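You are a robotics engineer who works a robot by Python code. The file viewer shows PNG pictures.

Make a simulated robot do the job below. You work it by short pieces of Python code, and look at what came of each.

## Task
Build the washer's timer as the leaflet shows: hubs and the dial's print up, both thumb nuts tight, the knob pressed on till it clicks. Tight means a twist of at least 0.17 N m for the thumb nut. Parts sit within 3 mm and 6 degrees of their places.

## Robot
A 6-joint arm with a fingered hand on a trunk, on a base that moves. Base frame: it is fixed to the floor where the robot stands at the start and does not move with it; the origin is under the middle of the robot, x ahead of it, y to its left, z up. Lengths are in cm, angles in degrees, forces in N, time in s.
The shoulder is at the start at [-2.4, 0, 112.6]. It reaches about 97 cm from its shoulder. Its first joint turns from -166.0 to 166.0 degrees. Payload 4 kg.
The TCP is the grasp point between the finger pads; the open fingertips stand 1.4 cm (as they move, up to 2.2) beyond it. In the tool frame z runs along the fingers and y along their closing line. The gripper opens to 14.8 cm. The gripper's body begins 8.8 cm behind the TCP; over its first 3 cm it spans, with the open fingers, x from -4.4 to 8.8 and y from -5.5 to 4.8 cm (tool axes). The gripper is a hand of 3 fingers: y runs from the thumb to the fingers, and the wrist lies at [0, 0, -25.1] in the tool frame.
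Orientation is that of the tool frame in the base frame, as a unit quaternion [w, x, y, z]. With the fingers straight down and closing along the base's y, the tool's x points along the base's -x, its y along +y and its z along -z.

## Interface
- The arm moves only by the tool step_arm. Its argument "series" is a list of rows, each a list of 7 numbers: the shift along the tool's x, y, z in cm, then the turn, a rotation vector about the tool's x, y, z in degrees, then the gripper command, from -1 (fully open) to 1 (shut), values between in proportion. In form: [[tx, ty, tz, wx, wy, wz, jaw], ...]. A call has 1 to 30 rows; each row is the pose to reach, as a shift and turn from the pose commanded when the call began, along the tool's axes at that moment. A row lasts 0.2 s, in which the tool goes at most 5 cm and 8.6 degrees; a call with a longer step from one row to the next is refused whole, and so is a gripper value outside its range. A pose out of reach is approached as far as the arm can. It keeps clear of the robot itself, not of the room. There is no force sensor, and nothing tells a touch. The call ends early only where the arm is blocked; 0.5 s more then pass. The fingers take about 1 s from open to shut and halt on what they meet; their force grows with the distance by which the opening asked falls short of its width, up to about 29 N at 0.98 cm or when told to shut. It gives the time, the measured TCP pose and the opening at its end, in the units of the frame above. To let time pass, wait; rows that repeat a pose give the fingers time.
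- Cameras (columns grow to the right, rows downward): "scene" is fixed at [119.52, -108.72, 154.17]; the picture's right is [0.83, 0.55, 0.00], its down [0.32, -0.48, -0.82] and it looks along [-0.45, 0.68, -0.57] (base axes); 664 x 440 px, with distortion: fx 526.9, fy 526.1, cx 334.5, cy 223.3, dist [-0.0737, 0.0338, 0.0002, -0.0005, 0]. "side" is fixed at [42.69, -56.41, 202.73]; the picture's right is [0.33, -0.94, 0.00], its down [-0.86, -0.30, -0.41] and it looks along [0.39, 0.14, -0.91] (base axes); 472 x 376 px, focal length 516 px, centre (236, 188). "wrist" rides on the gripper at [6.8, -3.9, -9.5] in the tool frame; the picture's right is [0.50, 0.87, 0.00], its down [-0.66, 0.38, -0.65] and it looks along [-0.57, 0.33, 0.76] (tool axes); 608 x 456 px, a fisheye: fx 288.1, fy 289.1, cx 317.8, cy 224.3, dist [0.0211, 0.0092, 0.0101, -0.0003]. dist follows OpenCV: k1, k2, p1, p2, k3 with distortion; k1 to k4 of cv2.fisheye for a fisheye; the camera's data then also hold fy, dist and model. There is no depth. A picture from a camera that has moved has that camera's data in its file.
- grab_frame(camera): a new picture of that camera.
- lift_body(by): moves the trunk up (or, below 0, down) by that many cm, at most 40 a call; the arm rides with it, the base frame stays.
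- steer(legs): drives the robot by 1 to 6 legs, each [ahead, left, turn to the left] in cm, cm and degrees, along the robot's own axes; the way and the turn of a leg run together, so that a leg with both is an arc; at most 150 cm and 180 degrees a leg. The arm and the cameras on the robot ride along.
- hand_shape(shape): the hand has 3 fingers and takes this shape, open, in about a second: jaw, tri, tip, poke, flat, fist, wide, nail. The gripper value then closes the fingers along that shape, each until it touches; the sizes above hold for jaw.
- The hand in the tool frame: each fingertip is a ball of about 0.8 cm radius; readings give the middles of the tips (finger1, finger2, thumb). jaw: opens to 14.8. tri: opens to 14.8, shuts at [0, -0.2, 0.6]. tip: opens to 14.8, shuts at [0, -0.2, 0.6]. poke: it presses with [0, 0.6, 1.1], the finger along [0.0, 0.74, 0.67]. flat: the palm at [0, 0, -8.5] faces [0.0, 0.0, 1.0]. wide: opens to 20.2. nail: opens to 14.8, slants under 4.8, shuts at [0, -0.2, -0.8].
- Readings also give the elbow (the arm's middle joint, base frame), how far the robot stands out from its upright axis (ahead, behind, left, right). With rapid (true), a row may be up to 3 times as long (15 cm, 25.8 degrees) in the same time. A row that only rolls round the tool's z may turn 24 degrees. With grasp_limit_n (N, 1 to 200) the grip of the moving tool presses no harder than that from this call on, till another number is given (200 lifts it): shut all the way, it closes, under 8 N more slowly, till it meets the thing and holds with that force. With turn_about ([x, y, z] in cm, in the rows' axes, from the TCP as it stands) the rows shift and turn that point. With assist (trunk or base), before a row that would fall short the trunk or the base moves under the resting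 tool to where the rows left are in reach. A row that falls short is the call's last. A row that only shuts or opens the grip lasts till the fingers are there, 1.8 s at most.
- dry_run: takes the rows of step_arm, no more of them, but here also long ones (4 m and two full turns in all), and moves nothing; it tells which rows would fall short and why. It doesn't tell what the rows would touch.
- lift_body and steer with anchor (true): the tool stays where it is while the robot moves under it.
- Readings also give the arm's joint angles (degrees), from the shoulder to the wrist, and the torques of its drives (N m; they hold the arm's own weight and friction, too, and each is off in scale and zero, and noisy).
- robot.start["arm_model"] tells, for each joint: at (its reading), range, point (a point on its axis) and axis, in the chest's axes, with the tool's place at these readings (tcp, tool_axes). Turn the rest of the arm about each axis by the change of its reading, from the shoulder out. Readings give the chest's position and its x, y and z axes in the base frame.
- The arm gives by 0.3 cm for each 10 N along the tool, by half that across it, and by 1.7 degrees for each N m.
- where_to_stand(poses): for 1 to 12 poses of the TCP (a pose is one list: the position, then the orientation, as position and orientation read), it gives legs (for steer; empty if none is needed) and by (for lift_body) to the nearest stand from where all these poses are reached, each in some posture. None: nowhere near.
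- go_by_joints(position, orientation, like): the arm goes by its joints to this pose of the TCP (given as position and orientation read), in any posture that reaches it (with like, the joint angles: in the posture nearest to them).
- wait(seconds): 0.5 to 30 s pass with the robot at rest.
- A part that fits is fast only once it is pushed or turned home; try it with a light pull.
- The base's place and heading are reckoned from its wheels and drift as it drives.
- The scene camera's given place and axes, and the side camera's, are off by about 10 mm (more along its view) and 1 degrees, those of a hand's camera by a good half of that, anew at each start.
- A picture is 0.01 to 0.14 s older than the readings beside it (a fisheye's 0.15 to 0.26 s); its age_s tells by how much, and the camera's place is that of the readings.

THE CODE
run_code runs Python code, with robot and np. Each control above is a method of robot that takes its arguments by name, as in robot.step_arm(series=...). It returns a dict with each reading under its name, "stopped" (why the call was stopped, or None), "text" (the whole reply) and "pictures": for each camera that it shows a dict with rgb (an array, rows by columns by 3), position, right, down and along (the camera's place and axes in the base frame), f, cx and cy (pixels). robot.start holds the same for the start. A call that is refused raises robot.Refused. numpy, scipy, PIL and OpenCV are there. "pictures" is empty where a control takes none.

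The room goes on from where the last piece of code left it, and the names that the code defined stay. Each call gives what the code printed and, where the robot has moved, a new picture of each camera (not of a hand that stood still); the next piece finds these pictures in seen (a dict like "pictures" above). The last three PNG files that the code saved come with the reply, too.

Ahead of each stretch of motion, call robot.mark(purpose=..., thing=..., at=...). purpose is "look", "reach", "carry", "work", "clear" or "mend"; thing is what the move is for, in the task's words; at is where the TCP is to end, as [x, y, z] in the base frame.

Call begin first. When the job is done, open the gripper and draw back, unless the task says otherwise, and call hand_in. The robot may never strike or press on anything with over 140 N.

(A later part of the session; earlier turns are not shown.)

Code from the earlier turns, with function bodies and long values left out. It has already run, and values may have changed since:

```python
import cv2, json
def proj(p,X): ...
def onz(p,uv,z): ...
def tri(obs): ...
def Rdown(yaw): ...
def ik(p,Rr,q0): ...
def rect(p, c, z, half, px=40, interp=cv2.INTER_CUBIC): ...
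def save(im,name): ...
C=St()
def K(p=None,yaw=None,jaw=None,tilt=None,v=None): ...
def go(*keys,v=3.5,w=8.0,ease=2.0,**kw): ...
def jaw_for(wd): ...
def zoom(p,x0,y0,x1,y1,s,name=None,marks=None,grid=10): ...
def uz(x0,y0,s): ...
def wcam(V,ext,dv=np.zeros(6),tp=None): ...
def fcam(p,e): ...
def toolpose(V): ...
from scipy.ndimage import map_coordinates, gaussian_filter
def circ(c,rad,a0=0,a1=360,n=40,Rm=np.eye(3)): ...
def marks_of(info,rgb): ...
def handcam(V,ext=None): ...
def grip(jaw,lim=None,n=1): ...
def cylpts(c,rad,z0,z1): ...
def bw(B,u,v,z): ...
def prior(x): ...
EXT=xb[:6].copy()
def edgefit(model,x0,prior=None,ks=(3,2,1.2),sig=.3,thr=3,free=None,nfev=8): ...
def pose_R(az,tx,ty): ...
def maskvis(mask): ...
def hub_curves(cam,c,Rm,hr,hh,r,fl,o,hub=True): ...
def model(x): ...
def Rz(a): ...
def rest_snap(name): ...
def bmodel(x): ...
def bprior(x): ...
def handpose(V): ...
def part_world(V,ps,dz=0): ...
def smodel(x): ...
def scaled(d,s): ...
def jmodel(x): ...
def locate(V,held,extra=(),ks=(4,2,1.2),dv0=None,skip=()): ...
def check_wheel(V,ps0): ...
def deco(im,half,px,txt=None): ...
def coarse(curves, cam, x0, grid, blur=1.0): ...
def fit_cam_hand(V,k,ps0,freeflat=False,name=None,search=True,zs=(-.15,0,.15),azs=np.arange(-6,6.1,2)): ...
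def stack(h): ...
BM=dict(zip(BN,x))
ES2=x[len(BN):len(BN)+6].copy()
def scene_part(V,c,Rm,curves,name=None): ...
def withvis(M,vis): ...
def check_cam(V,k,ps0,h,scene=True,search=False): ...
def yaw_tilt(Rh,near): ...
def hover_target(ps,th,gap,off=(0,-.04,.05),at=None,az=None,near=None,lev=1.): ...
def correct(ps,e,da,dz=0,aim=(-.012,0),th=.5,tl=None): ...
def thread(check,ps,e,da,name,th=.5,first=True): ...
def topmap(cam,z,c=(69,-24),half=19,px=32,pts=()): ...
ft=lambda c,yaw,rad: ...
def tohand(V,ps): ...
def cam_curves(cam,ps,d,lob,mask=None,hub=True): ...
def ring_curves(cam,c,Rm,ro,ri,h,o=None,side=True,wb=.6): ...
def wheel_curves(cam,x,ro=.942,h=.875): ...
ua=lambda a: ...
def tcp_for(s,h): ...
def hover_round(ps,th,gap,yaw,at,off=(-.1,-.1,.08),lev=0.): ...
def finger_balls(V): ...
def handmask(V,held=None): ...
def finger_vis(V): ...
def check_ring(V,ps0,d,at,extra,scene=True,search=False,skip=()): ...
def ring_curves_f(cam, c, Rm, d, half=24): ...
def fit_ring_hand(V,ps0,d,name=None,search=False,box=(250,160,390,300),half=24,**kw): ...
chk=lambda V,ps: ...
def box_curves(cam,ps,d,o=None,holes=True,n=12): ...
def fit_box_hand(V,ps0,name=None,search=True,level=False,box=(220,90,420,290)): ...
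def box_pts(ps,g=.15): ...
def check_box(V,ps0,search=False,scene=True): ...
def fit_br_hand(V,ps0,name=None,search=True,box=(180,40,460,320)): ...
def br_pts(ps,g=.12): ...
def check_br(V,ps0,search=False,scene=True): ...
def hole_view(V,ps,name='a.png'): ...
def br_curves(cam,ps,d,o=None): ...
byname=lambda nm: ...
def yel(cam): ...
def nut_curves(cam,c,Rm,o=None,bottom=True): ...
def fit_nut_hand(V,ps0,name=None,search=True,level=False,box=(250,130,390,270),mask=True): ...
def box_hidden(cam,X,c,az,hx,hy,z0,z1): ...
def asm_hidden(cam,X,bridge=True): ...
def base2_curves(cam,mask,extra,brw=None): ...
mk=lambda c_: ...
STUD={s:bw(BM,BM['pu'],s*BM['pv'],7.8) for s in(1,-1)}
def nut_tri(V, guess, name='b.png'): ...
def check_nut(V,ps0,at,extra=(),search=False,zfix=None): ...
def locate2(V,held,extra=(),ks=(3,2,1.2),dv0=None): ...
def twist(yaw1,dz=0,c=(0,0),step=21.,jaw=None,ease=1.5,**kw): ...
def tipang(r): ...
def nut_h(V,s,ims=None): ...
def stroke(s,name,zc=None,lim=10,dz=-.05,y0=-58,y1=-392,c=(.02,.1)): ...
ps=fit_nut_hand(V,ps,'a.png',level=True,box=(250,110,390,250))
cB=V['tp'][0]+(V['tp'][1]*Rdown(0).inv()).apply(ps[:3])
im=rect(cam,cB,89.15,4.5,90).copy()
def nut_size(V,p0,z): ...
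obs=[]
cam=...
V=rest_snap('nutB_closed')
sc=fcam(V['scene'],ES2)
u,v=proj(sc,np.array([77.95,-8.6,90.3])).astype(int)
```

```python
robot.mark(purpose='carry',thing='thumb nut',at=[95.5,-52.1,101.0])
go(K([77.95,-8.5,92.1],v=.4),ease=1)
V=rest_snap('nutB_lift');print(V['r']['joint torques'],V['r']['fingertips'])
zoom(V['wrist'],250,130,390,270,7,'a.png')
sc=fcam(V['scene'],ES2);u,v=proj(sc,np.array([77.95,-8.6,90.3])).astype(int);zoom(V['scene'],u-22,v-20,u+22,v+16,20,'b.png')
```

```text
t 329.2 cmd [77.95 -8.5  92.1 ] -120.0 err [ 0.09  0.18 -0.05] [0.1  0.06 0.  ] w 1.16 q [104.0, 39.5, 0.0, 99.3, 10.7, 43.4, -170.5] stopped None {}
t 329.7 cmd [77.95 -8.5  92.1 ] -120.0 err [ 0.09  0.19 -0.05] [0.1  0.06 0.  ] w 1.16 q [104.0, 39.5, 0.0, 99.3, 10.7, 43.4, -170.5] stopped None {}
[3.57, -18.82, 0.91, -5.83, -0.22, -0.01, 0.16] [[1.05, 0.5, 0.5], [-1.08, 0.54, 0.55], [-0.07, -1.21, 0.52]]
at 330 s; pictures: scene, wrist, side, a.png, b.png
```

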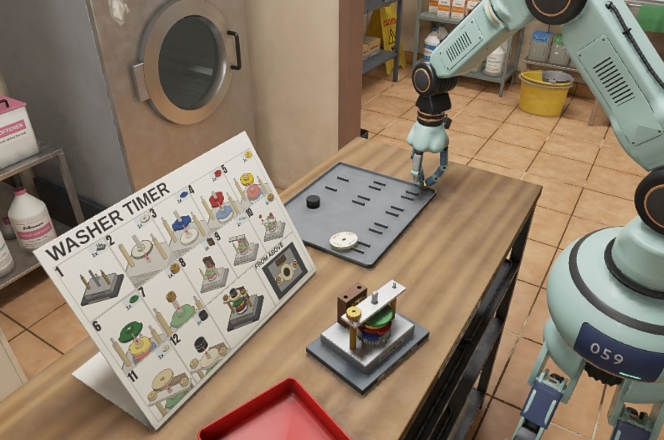

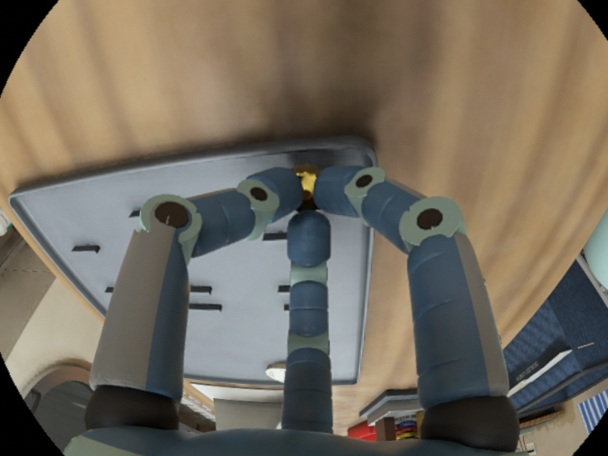

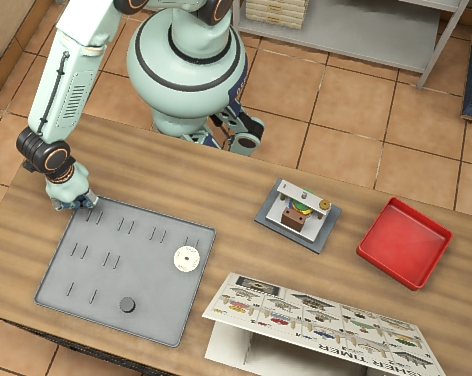

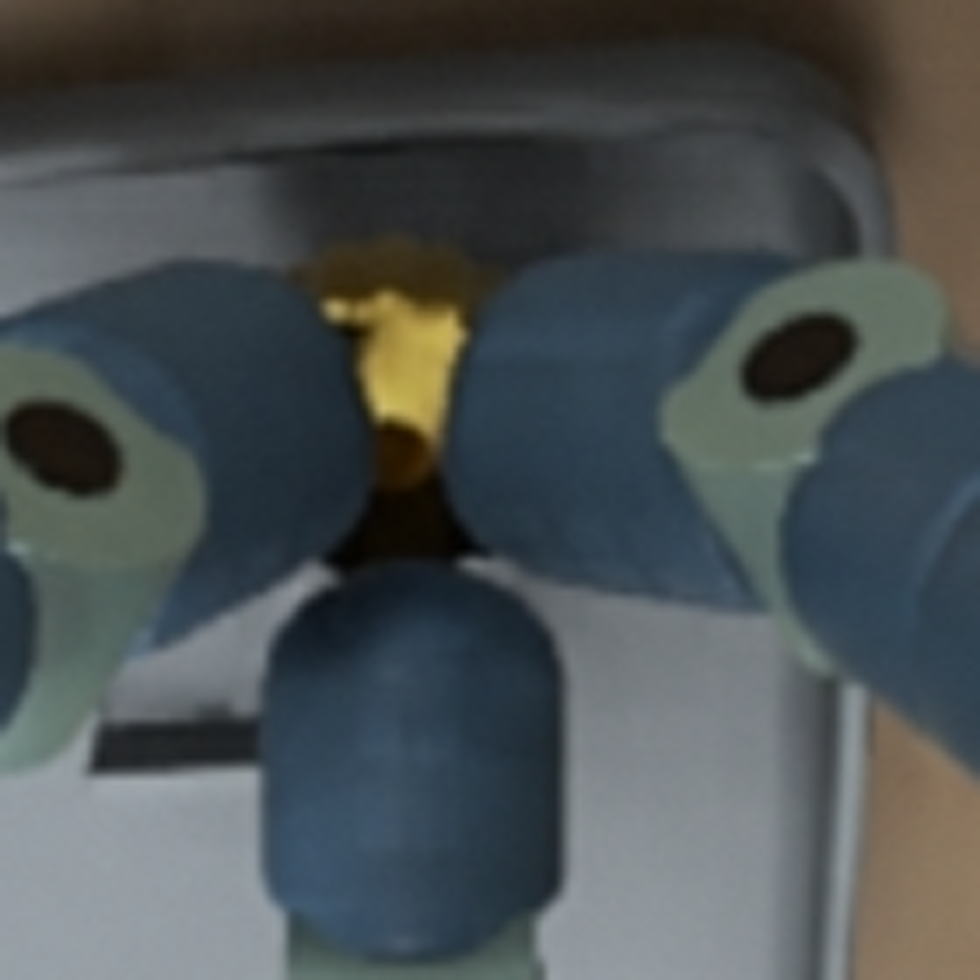

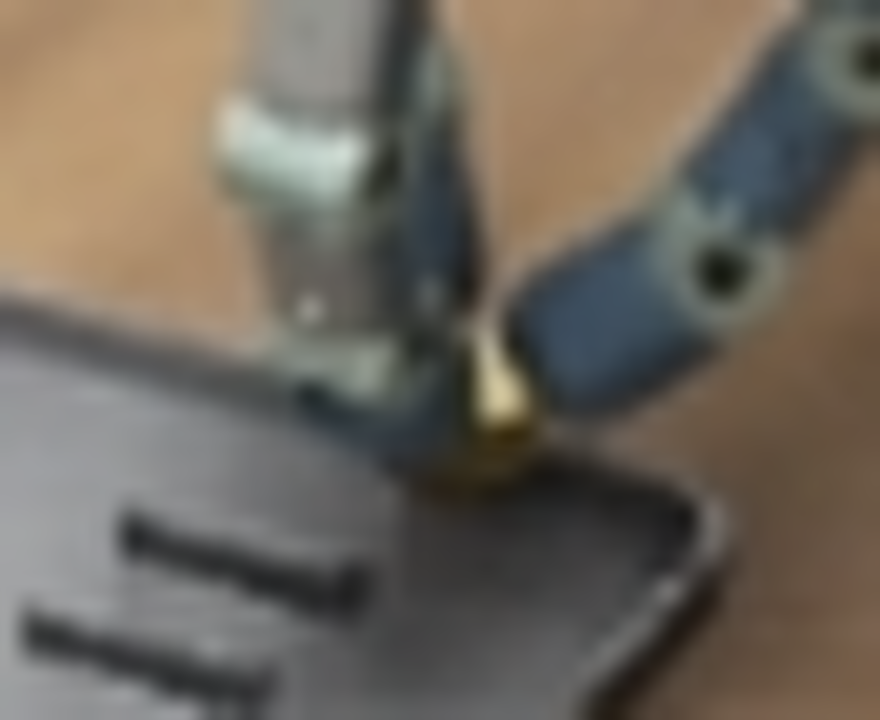

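```python
def hole_hand(V,guess,z):
    h=handcam(V);cv=lambda x:[(h,*circ([x[0],x[1],z],.265,210-60,210+130,18),{}),(h,*circ([x[0],x[1],z],.265,340,410,8),{})]
    x,inf=edgefit(cv,guess,None,ks=(2,1.5,1.),thr=1.2)
    zoom(V['wrist'],270,150,350,230,12,'c.png',marks_of(inf,V['wrist']['rgb'])+[(proj(h,circ([x[0],x[1],z_],1.08)[0]),(255,255,0)) for z_ in(z,z-.95)]);return np.r_[x,z,0,0,0]
g=onz(handcam(V),uz(250,130,7)(399,456),-1.40);print(g)
ps=hole_hand(V,g[:2],-1.40);print(ps)
ph=hover_round(ps,1.3,.45,-64,STUD[1],off=(-.13,-.13,.07));print(ph,ik(ph,Rdown(-64),[45,26,0,94,7,55,-160]))
go(K([78.6,-10.5,95.5],-119,v=2),K([88,-32,102.5],-92),K(ph+[-.6,2,1.6],-66),K(ph,-64,v=.8),v=3)
V=rest_snap('nutB_hover')
def check_nutB(V,ps0,at,extra=()):
    ps=hole_hand(V,ps0[:2],ps0[2]);print('in hand',ps.round(3))
    locate2(V,[cylpts(ps[:2],1.25,ps[2]-1.1,ps[2]+.1)],extra)
    c,az,tl,Rm=part_world(V,ps,-1.3);e=c-at;print('bottom - stud top',e.round(3),'tau',V['r']['joint torques'],V['r']['fingertips'])
    sc_=fcam(V['scene'],ES2);ct=part_world(V,ps)[0];u,v=proj(sc_,ct).astype(int)
    zoom(V['scene'],u-25,v-20,u+25,v+25,18,'b.png',[(proj(sc_,circ(ct-[0,0,dz],r_)[0]),(255,0,0)) for dz,r_ in((0,1.1),(.95,1.1),(0,.265))]+[(proj(sc_,circ(at-[0,0,dz],.25,n=12)[0]),(0,255,0)) for dz in(.1,1.15)])
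    zoom(V['wrist'],130,0,450,320,3,'a.png',marks_of(V['binfo'],V['wrist']['rgb']))
    return ps,e
NUTA=[(bw(BM,0,-BM['pv'],6.6),1.15,1.45)]
ps,e=check_nutB(V,ps,STUD[1],NUTA)
```

```text
[ 0.1441351  -0.07521882 -1.4       ]
[ 0.16668264 -0.10797242 -1.4         0.          0.          0.        ]
[ 95.65882284 -51.78522131 102.23313063] (array([  49.43936714,   16.59374149,    0.        ,  107.16221747,
          7.34781588,   51.52712201, -168.26221504]), np.float64(3.969836823555742e-14))
t 334.5 cmd [ 95.66 -51.79 102.23] -64.0 err [-0.04  0.1   0.03] [ 0.1  -0.06 -0.27] w 1.16 q [49.5, 16.5, 0.0, 107.2, 7.3, 51.8, -167.9] stopped None {}
t 335.0 cmd [ 95.66 -51.79 102.23] -64.0 err [-0.05  0.1   0.04] [ 0.1  -0.06 -0.27] w 1.16 q [49.5, 16.5, 0.0, 107.2, 7.4, 51.7, -167.9] stopped None {}
in hand [ 0.133  0.003 -1.4    0.     0.     0.   ]
dv [-0.02 -0.02  0.   -0.19  0.18 -0.25] rms 0.116 121 hand-cmd [0.015 0.069 0.038] [-0.02  0.05 -0.51]
bottom - stud top [0.226 0.277 0.418] tau [2.34, -15.0, 0.76, -6.58, -0.15, -0.03, 0.15] [[1.05, 0.5, 0.5], [-1.08, 0.54, 0.55], [-0.07, -1.21, 0.52]]
at 335 s; pictures: scene, wrist, side, c.png, b.png, a.png
```

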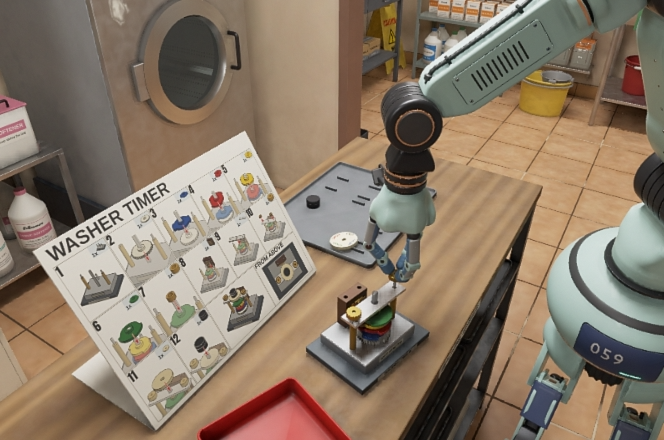

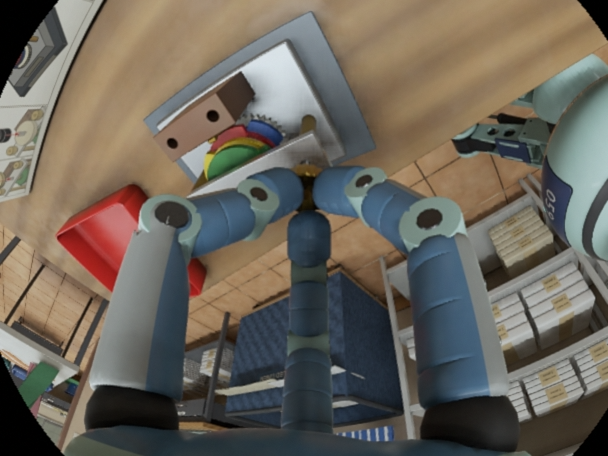

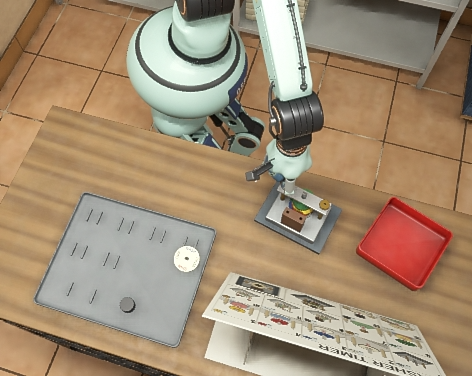

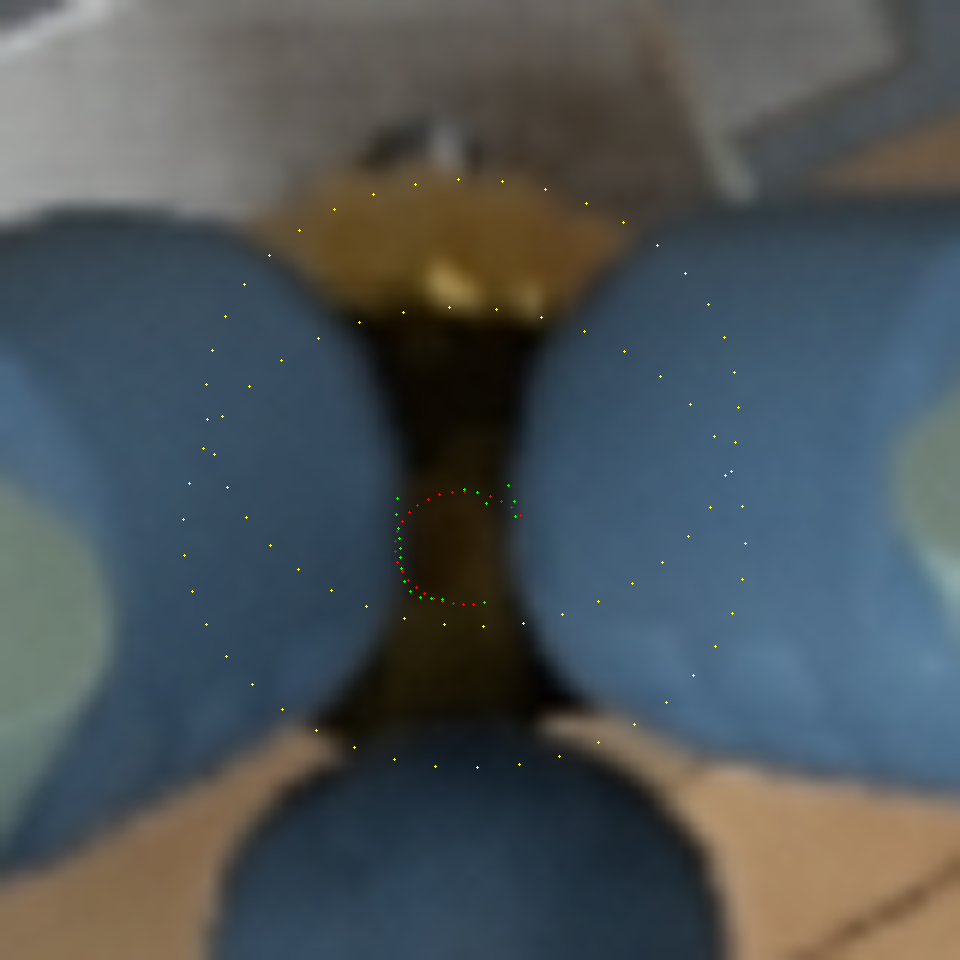

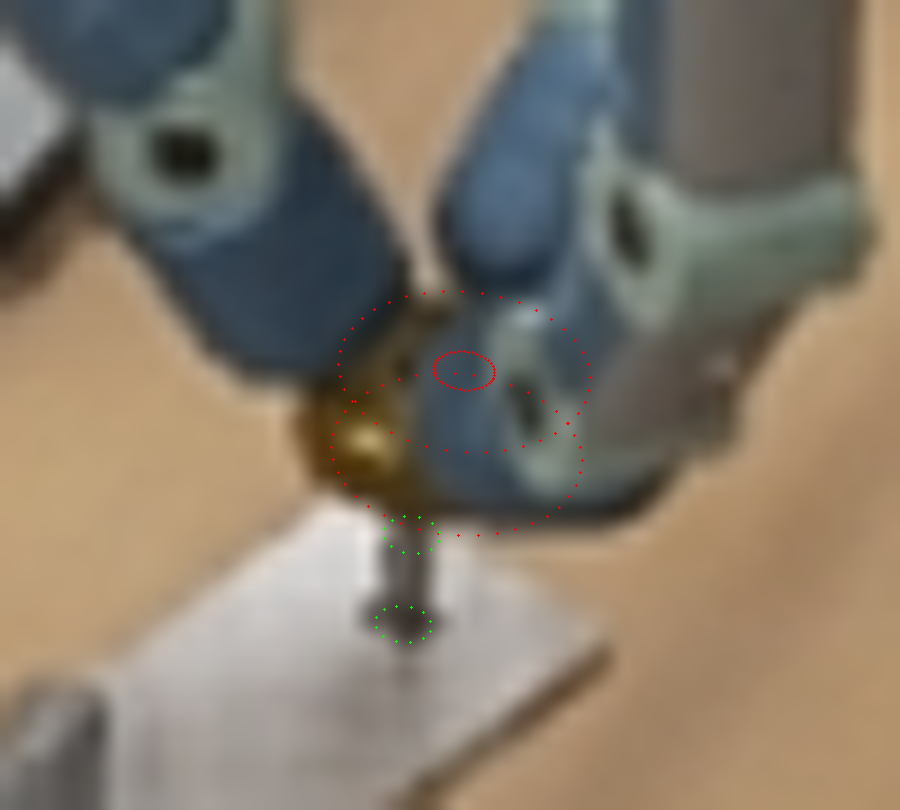

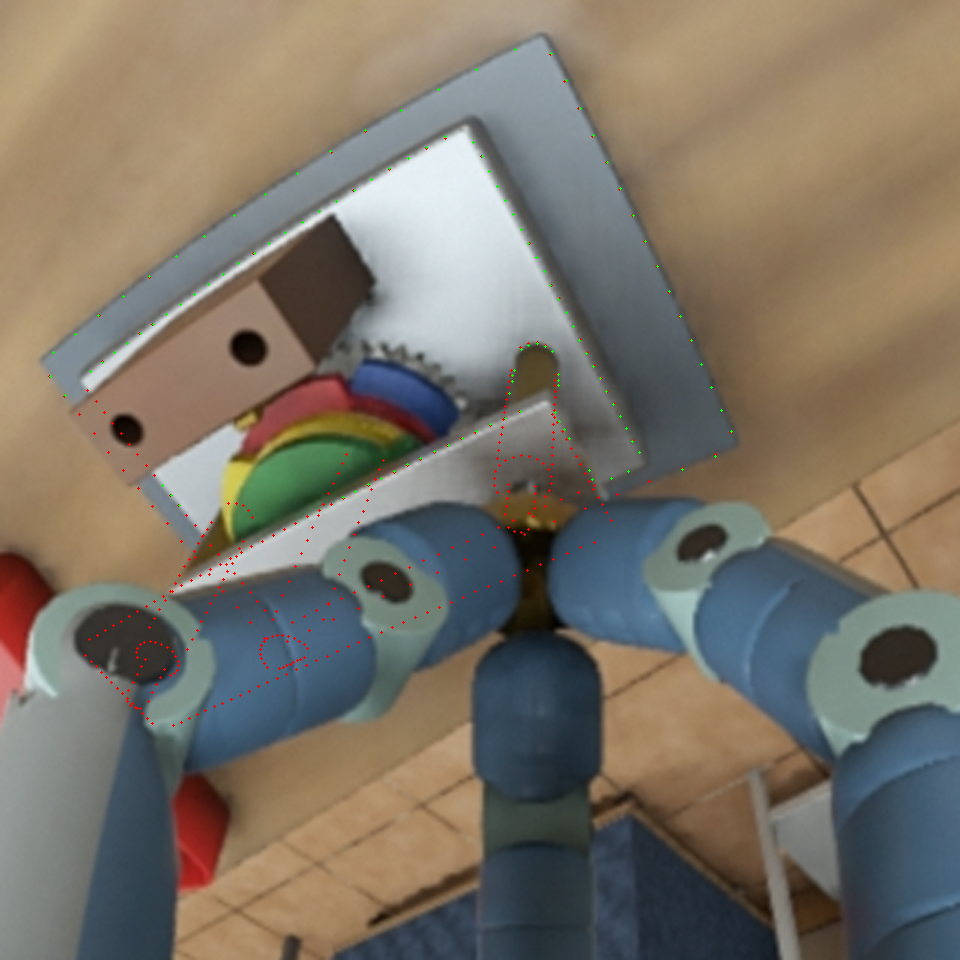

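```python
def check_nutB(V,ps,at,extra=()):
    locate2(V,[cylpts(ps[:2],1.25,ps[2]-1.1,ps[2]+.1)],extra)
    c,az,tl,Rm=part_world(V,ps,-1.3);e=c-at;print('bottom - stud top',e.round(3),'tau',V['r']['joint torques'],V['r']['fingertips'])
    sc_=fcam(V['scene'],ES2);ct=part_world(V,ps)[0];u,v=proj(sc_,ct).astype(int)
    zoom(V['scene'],u-25,v-20,u+25,v+25,18,'b.png',[(proj(sc_,circ(ct-[0,0,dz],r_)[0]),(255,0,0)) for dz,r_ in((0,1.1),(.95,1.1),(0,.265))]+[(proj(sc_,circ(at-[0,0,dz],.25,n=12)[0]),(0,255,0)) for dz in(.1,1.15)])
    h=handcam(V);cw=wcam(V,EXT,V['dv'],V['tp'])
    zoom(V['wrist'],270,140,350,220,12,'c.png',[(proj(h,circ(ps[:3]-[0,0,dz],r_)[0]),(255,0,0)) for dz,r_ in((0,1.1),(.95,1.1),(0,.265))]+[(proj(cw,circ(at-[0,0,dz],r_,n=20)[0]),(0,255,0)) for dz,r_ in((.1,.25),(1.15,.31))])
    return ps,e
ps=np.array([.145,-.07,-1.40,0,0,0]);ps,e=check_nutB(V,ps,STUD[1],NUTA)
```

```text
dv [-0.02 -0.02  0.   -0.19  0.18 -0.25] rms 0.116 121 hand-cmd [0.015 0.069 0.038] [-0.02  0.05 -0.51]
bottom - stud top [0.166 0.235 0.418] tau [2.34, -15.0, 0.76, -6.58, -0.15, -0.03, 0.15] [[1.05, 0.5, 0.5], [-1.08, 0.54, 0.55], [-0.07, -1.21, 0.52]]
at 335 s; pictures: b.png, c.png
```

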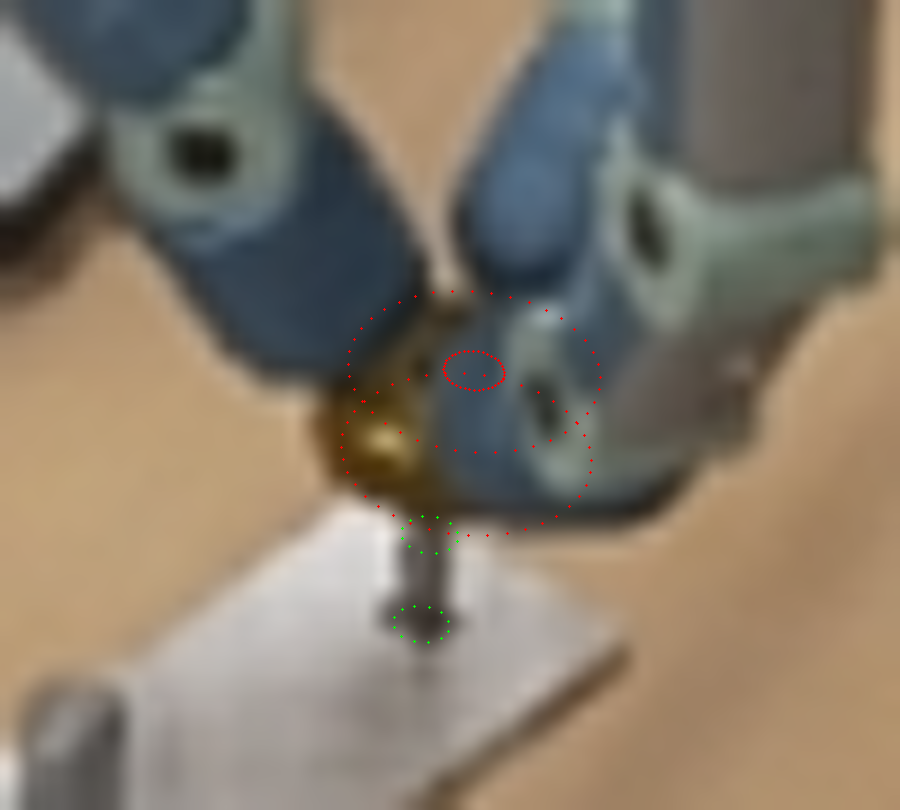

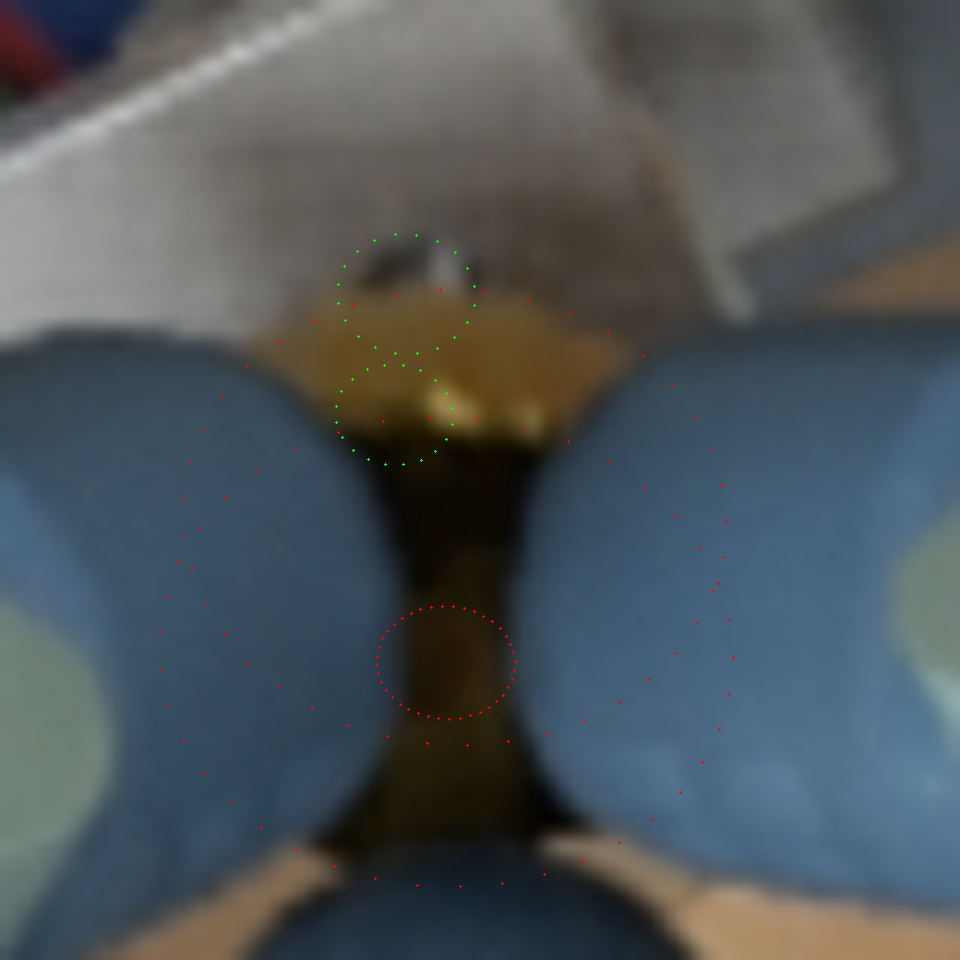

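```python
go(K(C.p+[-.1,-.2,-.3],v=.2),ease=1)
V=rest_snap('nutB_hover2');ps,e=check_nutB(V,ps,STUD[1],NUTA)
```

```text
t 335.9 cmd [ 95.56 -51.99 101.93] -64.0 err [ 0.2  -0.01  0.17] [ 0.1  -0.06 -0.27] w 1.16 q [49.2, 17.0, 0.0, 106.9, 7.4, 51.5, -167.6] stopped None {}
t 336.4 cmd [ 95.56 -51.99 101.93] -64.0 err [ 0.21 -0.    0.16] [ 0.1  -0.06 -0.27] w 1.16 q [49.2, 17.0, 0.0, 106.9, 7.4, 51.5, -167.7] stopped None {}
dv [-0.16  0.03 -0.06 -0.19  0.24 -0.21] rms 0.128 118 hand-cmd [ 0.074 -0.001 -0.006] [-0.12  0.14 -0.52]
bottom - stud top [ 0.121 -0.04   0.075] tau [2.43, -15.47, 0.55, -6.23, -0.21, -0.01, 0.13] [[1.05, 0.5, 0.5], [-1.08, 0.54, 0.55], [-0.07, -1.21, 0.52]]
at 336 s; pictures: scene, wrist, side, b.png, c.png
```

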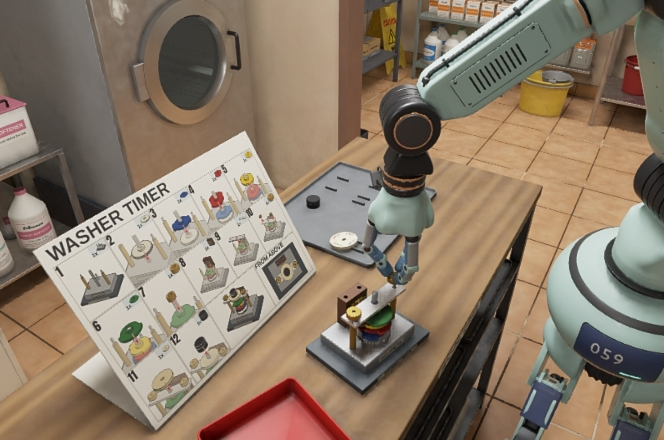

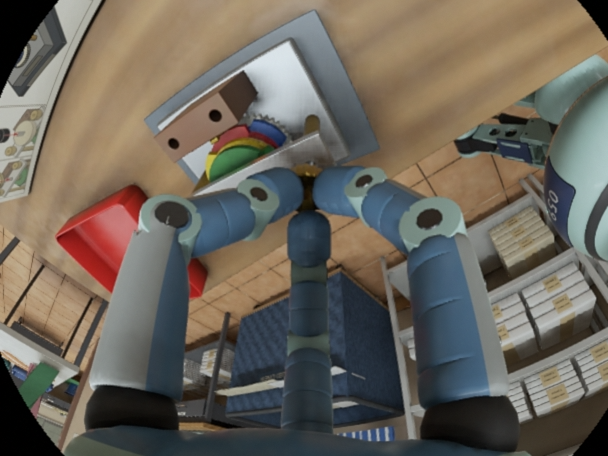

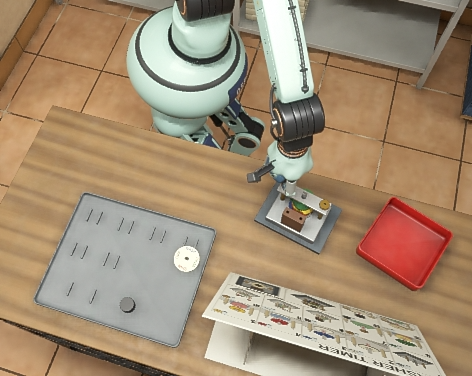

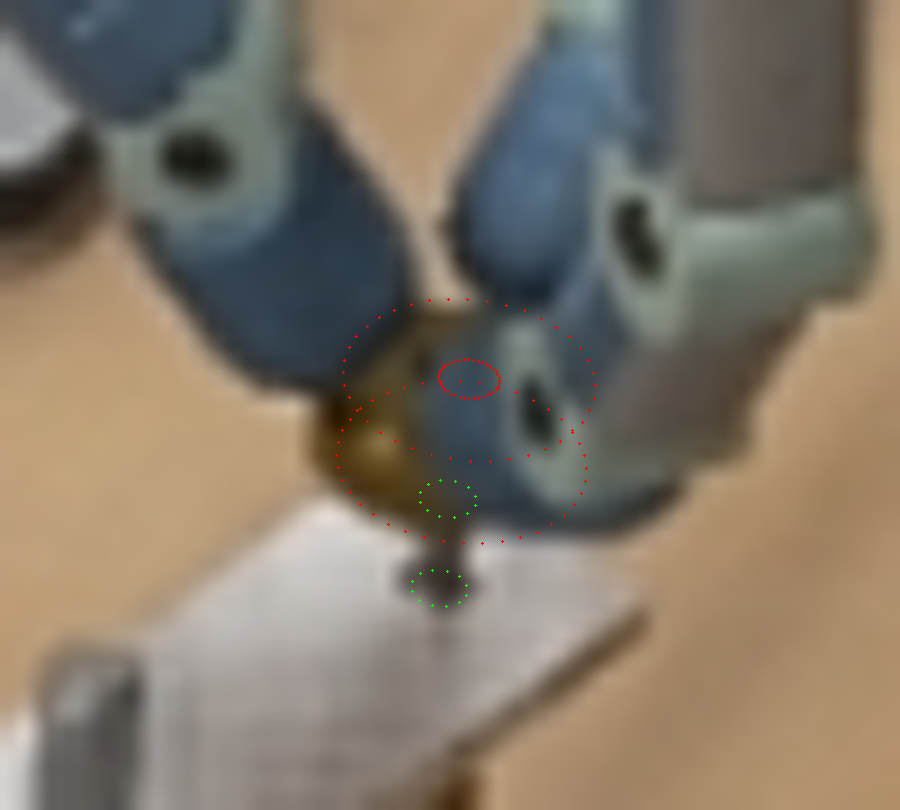

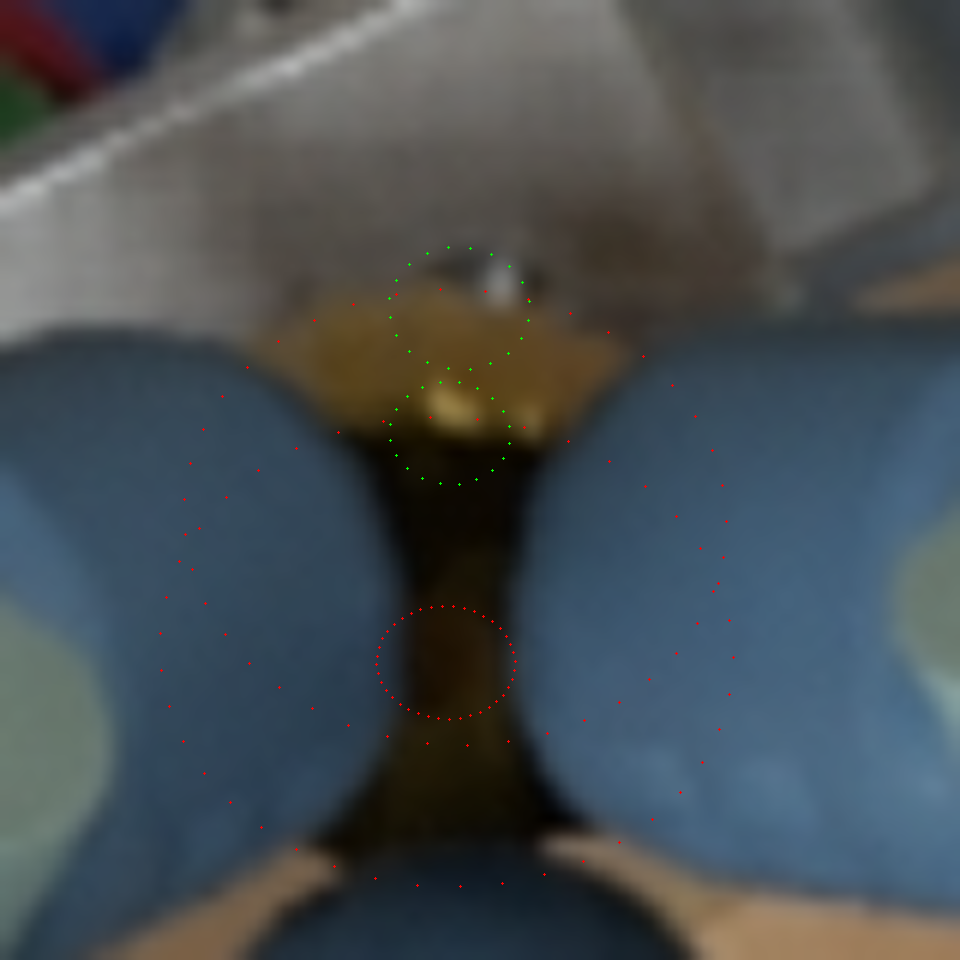

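```python
go(K(C.p+[.01,.08,-.06],v=.15),K(C.p+[.01,.08,-.45],v=.15),ease=1)
V=rest_snap('nutB_try');ps,e=check_nutB(V,ps,STUD[1],NUTA)
```

```text
t 337.7 cmd [ 95.57 -51.91 101.48] -64.0 err [0.05 0.04 0.06] [ 0.19 -0.12 -0.27] w 1.16 q [49.2, 17.4, 0.0, 107.2, 7.4, 50.9, -167.7] stopped None {}
t 338.2 cmd [ 95.57 -51.91 101.48] -64.0 err [0.05 0.03 0.06] [ 0.23 -0.28 -0.42] w 1.16 q [49.2, 17.5, 0.0, 107.1, 7.4, 51.0, -167.8] stopped None {}
dv [-0.05  0.03 -0.02 -0.12  0.2  -0.1 ] rms 0.13 115 hand-cmd [ 0.06  -0.015  0.008] [ 0.1  -0.03 -0.51]
bottom - stud top [ 0.125  0.036 -0.363] tau [2.28, -15.08, 0.94, -7.32, -0.02, -0.63, 0.17] [[1.05, 0.5, 0.5], [-1.08, 0.54, 0.55], [-0.07, -1.21, 0.52]]
at 338 s; pictures: scene, wrist, side, b.png, c.png
```

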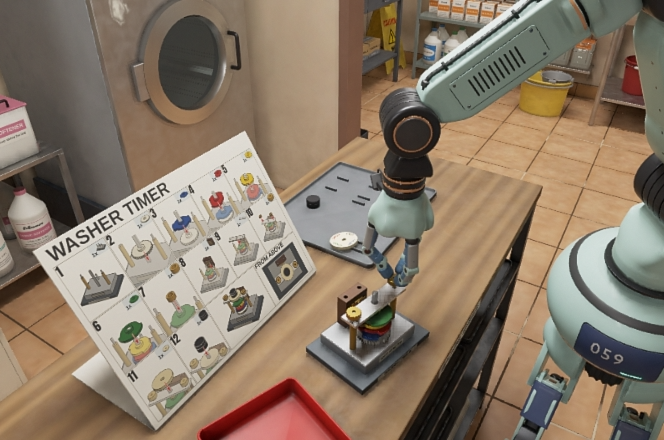

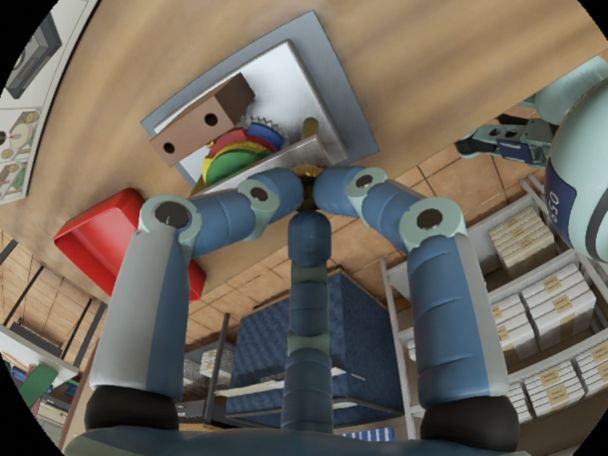

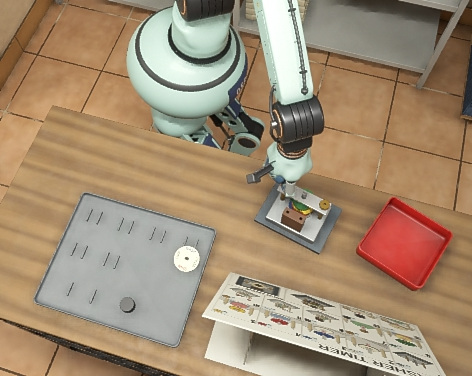

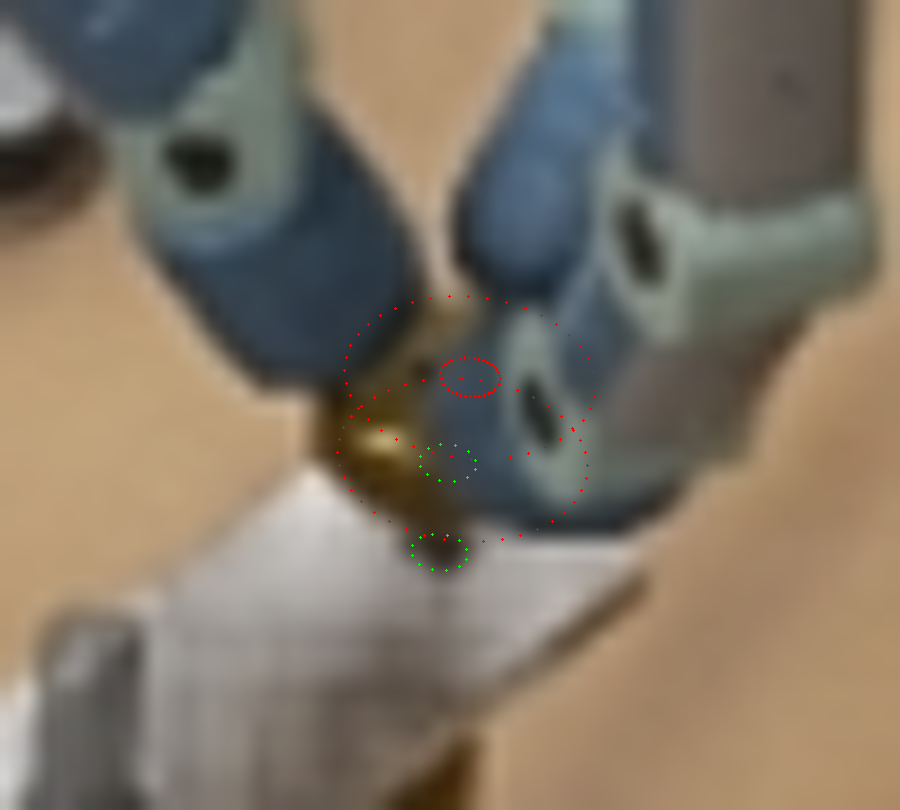

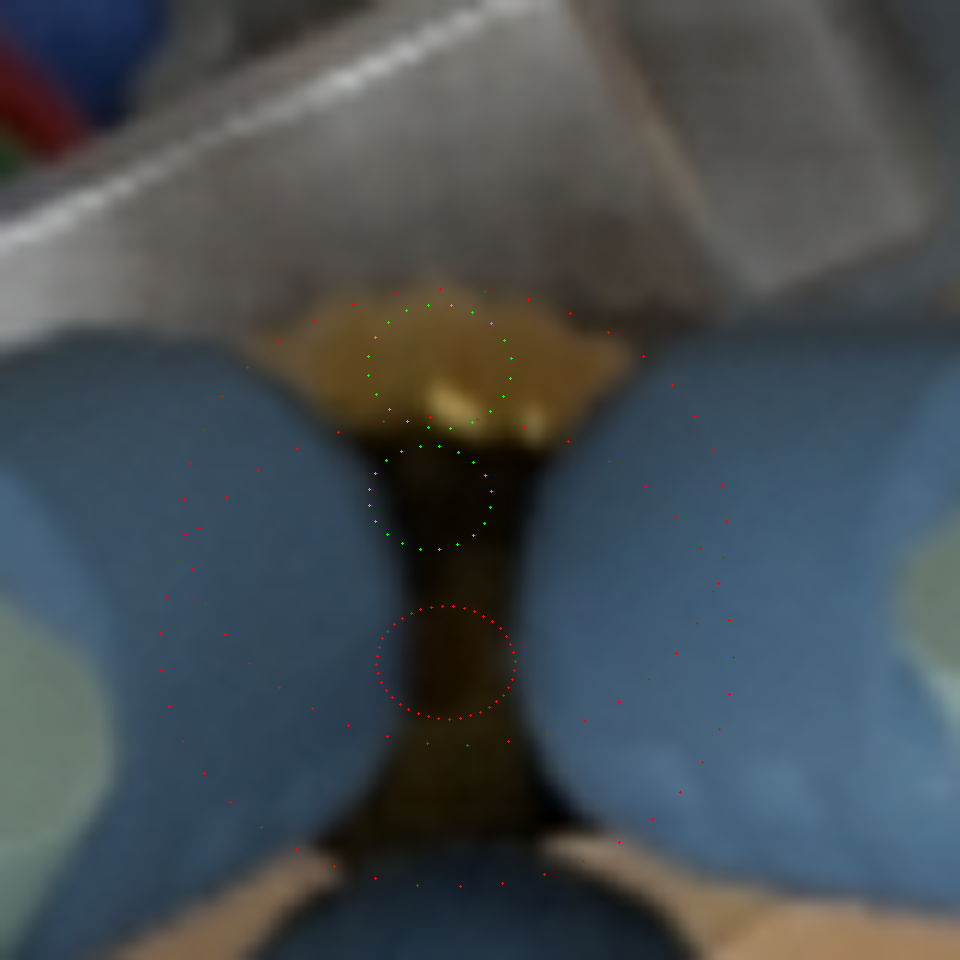

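```python
go(K(C.p+[.05,.05,-.5],v=.18),ease=1)
V=rest_snap('nutB_try2');ps,e=check_nutB(V,ps,STUD[1],NUTA)
```

```text
t 339.1 cmd [ 95.62 -51.86 100.98] -64.0 err [ 0.14 -0.09  0.12] [ 0.04 -0.16 -0.42] w 1.16 q [49.2, 17.7, 0.0, 107.5, 7.5, 50.2, -167.8] stopped None {}
t 339.6 cmd [ 95.62 -51.86 100.98] -64.0 err [ 0.14 -0.09  0.12] [ 0.13 -0.22 -0.42] w 1.16 q [49.2, 17.8, 0.0, 107.4, 7.5, 50.3, -167.9] stopped None {}
dv [-0.13  0.04 -0.08 -0.08  0.26 -0.16] rms 0.134 109 hand-cmd [ 0.03  -0.064  0.044] [ 0.07  0.06 -0.52]
bottom - stud top [ 0.141  0.036 -0.826] tau [2.4, -12.93, 0.98, -6.38, -0.16, -0.72, 0.14] [[0.95, 0.59, 0.66], [-1.08, 0.54, 0.55], [-0.03, -1.22, 0.48]]
at 340 s; pictures: scene, wrist, side, b.png, c.png
```

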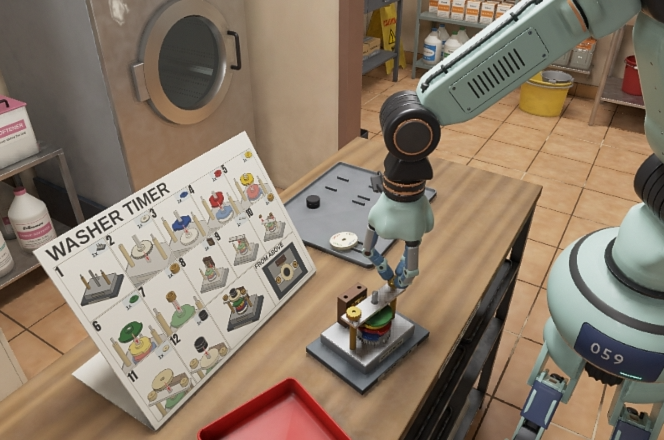

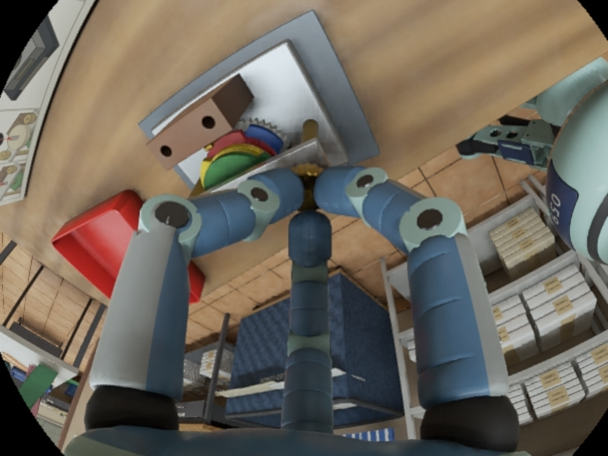

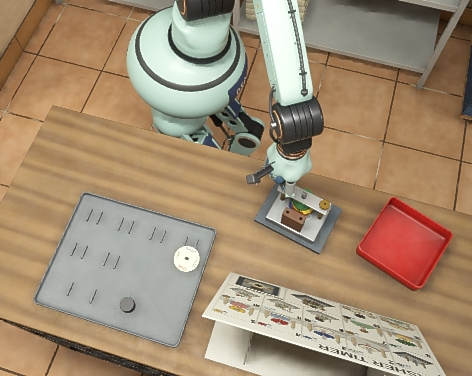

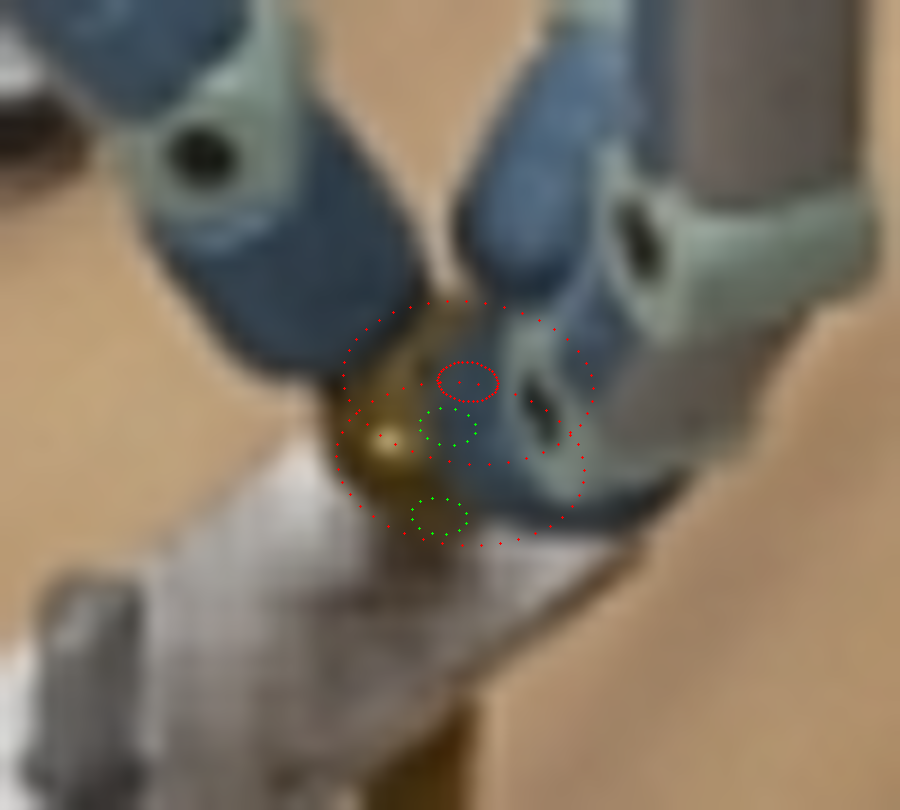

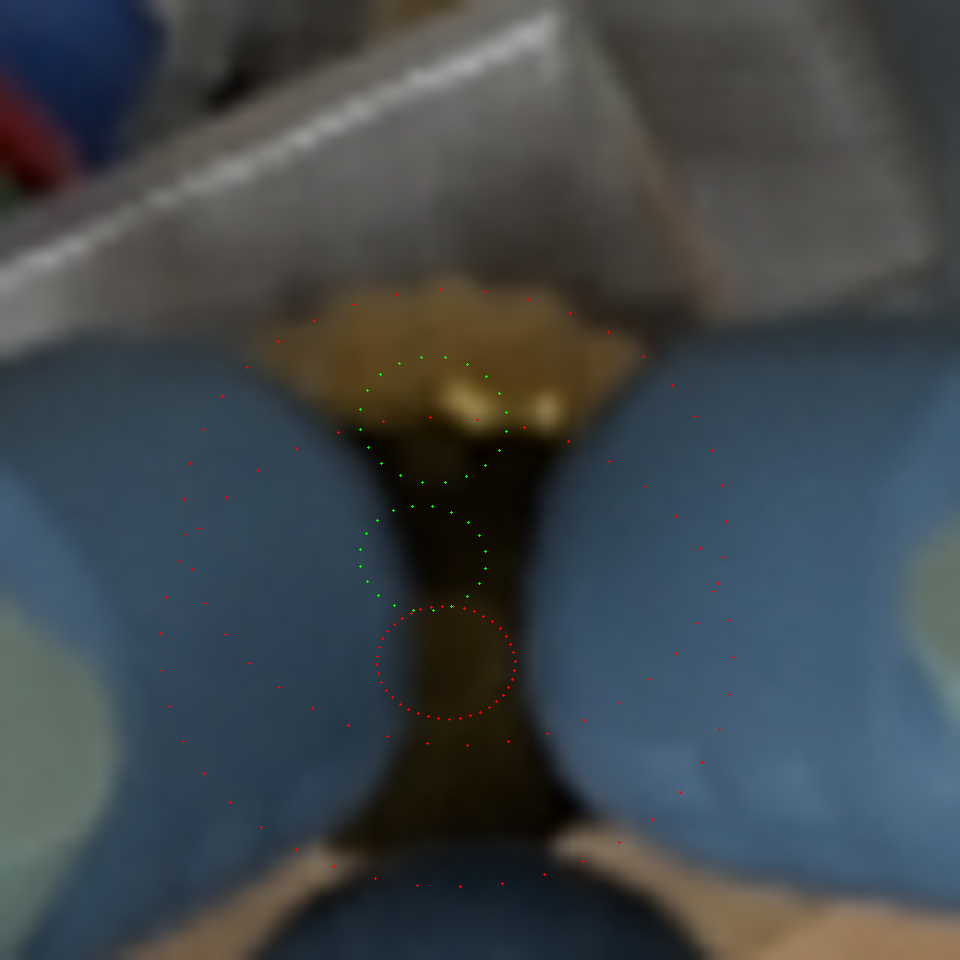

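```python
robot.mark(purpose='work',thing='thumb nut',at=[95.55,-52.0,100.9])
go(K(C.p+[.06,.07,0],-68,v=.15),ease=1)
print(C.last['joint torques'])
r=twist(-398,dz=-.04,c=(.1,-.07),step=20)
V=rest_snap('nutB_s1');print(tipang(V['r']),V['r']['joint torques'])
ps,e=check_nutB(V,ps,STUD[1],NUTA)
```

```text
t 340.3 cmd [ 95.68 -51.79 100.98] -68.0 err [ 0.12 -0.15  0.12] [0.   0.   0.02] w 1.16 q [49.2, 17.5, 0.0, 107.8, 7.5, 50.0, -164.3] stopped None {}
[2.04, -14.19, 0.94, -4.9, -0.22, 0.15, 0.15]
t 344.2 cmd [ 95.62 -51.79 100.94] -398.0 err [0.14 0.09 0.1 ] [ 0.11 -0.04 -0.54] w 1.13 q [49.2, 17.6, 0.0, 107.9, 7.3, 49.8, 166.3] stopped None {}
tau [3.43, -14.62, 0.82, -8.28, -0.32, -1.04, 0.17] tips [[0.95, 0.42, 0.49], [-1.1, 0.51, 0.47], [0.05, -0.61, 0.17]]
t 344.8 cmd [ 95.62 -51.79 100.94] -398.0 err [0.13 0.08 0.1 ] [ 0.11 -0.04 -0.54] w 1.14 q [49.2, 17.6, 0.0, 107.9, 7.4, 49.9, 166.2] stopped None {}
[-6.1  5.1  4.7] [3.11, -14.81, 0.89, -8.0, -0.36, -1.11, 0.19]
dv [-0.04  0.01 -0.08  0.07  0.17 -0.13] rms 0.187 153 hand-cmd [ 0.063 -0.007  0.045] [ 0.23  0.16 -0.67]
bottom - stud top [ 0.235  0.184 -0.866] tau [3.11, -14.81, 0.89, -8.0, -0.36, -1.11, 0.19] [[0.95, 0.42, 0.49], [-1.1, 0.51, 0.47], [0.05, -0.61, 0.17]]
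at 346 s; pictures: scene, wrist, side, b.png, c.png
```

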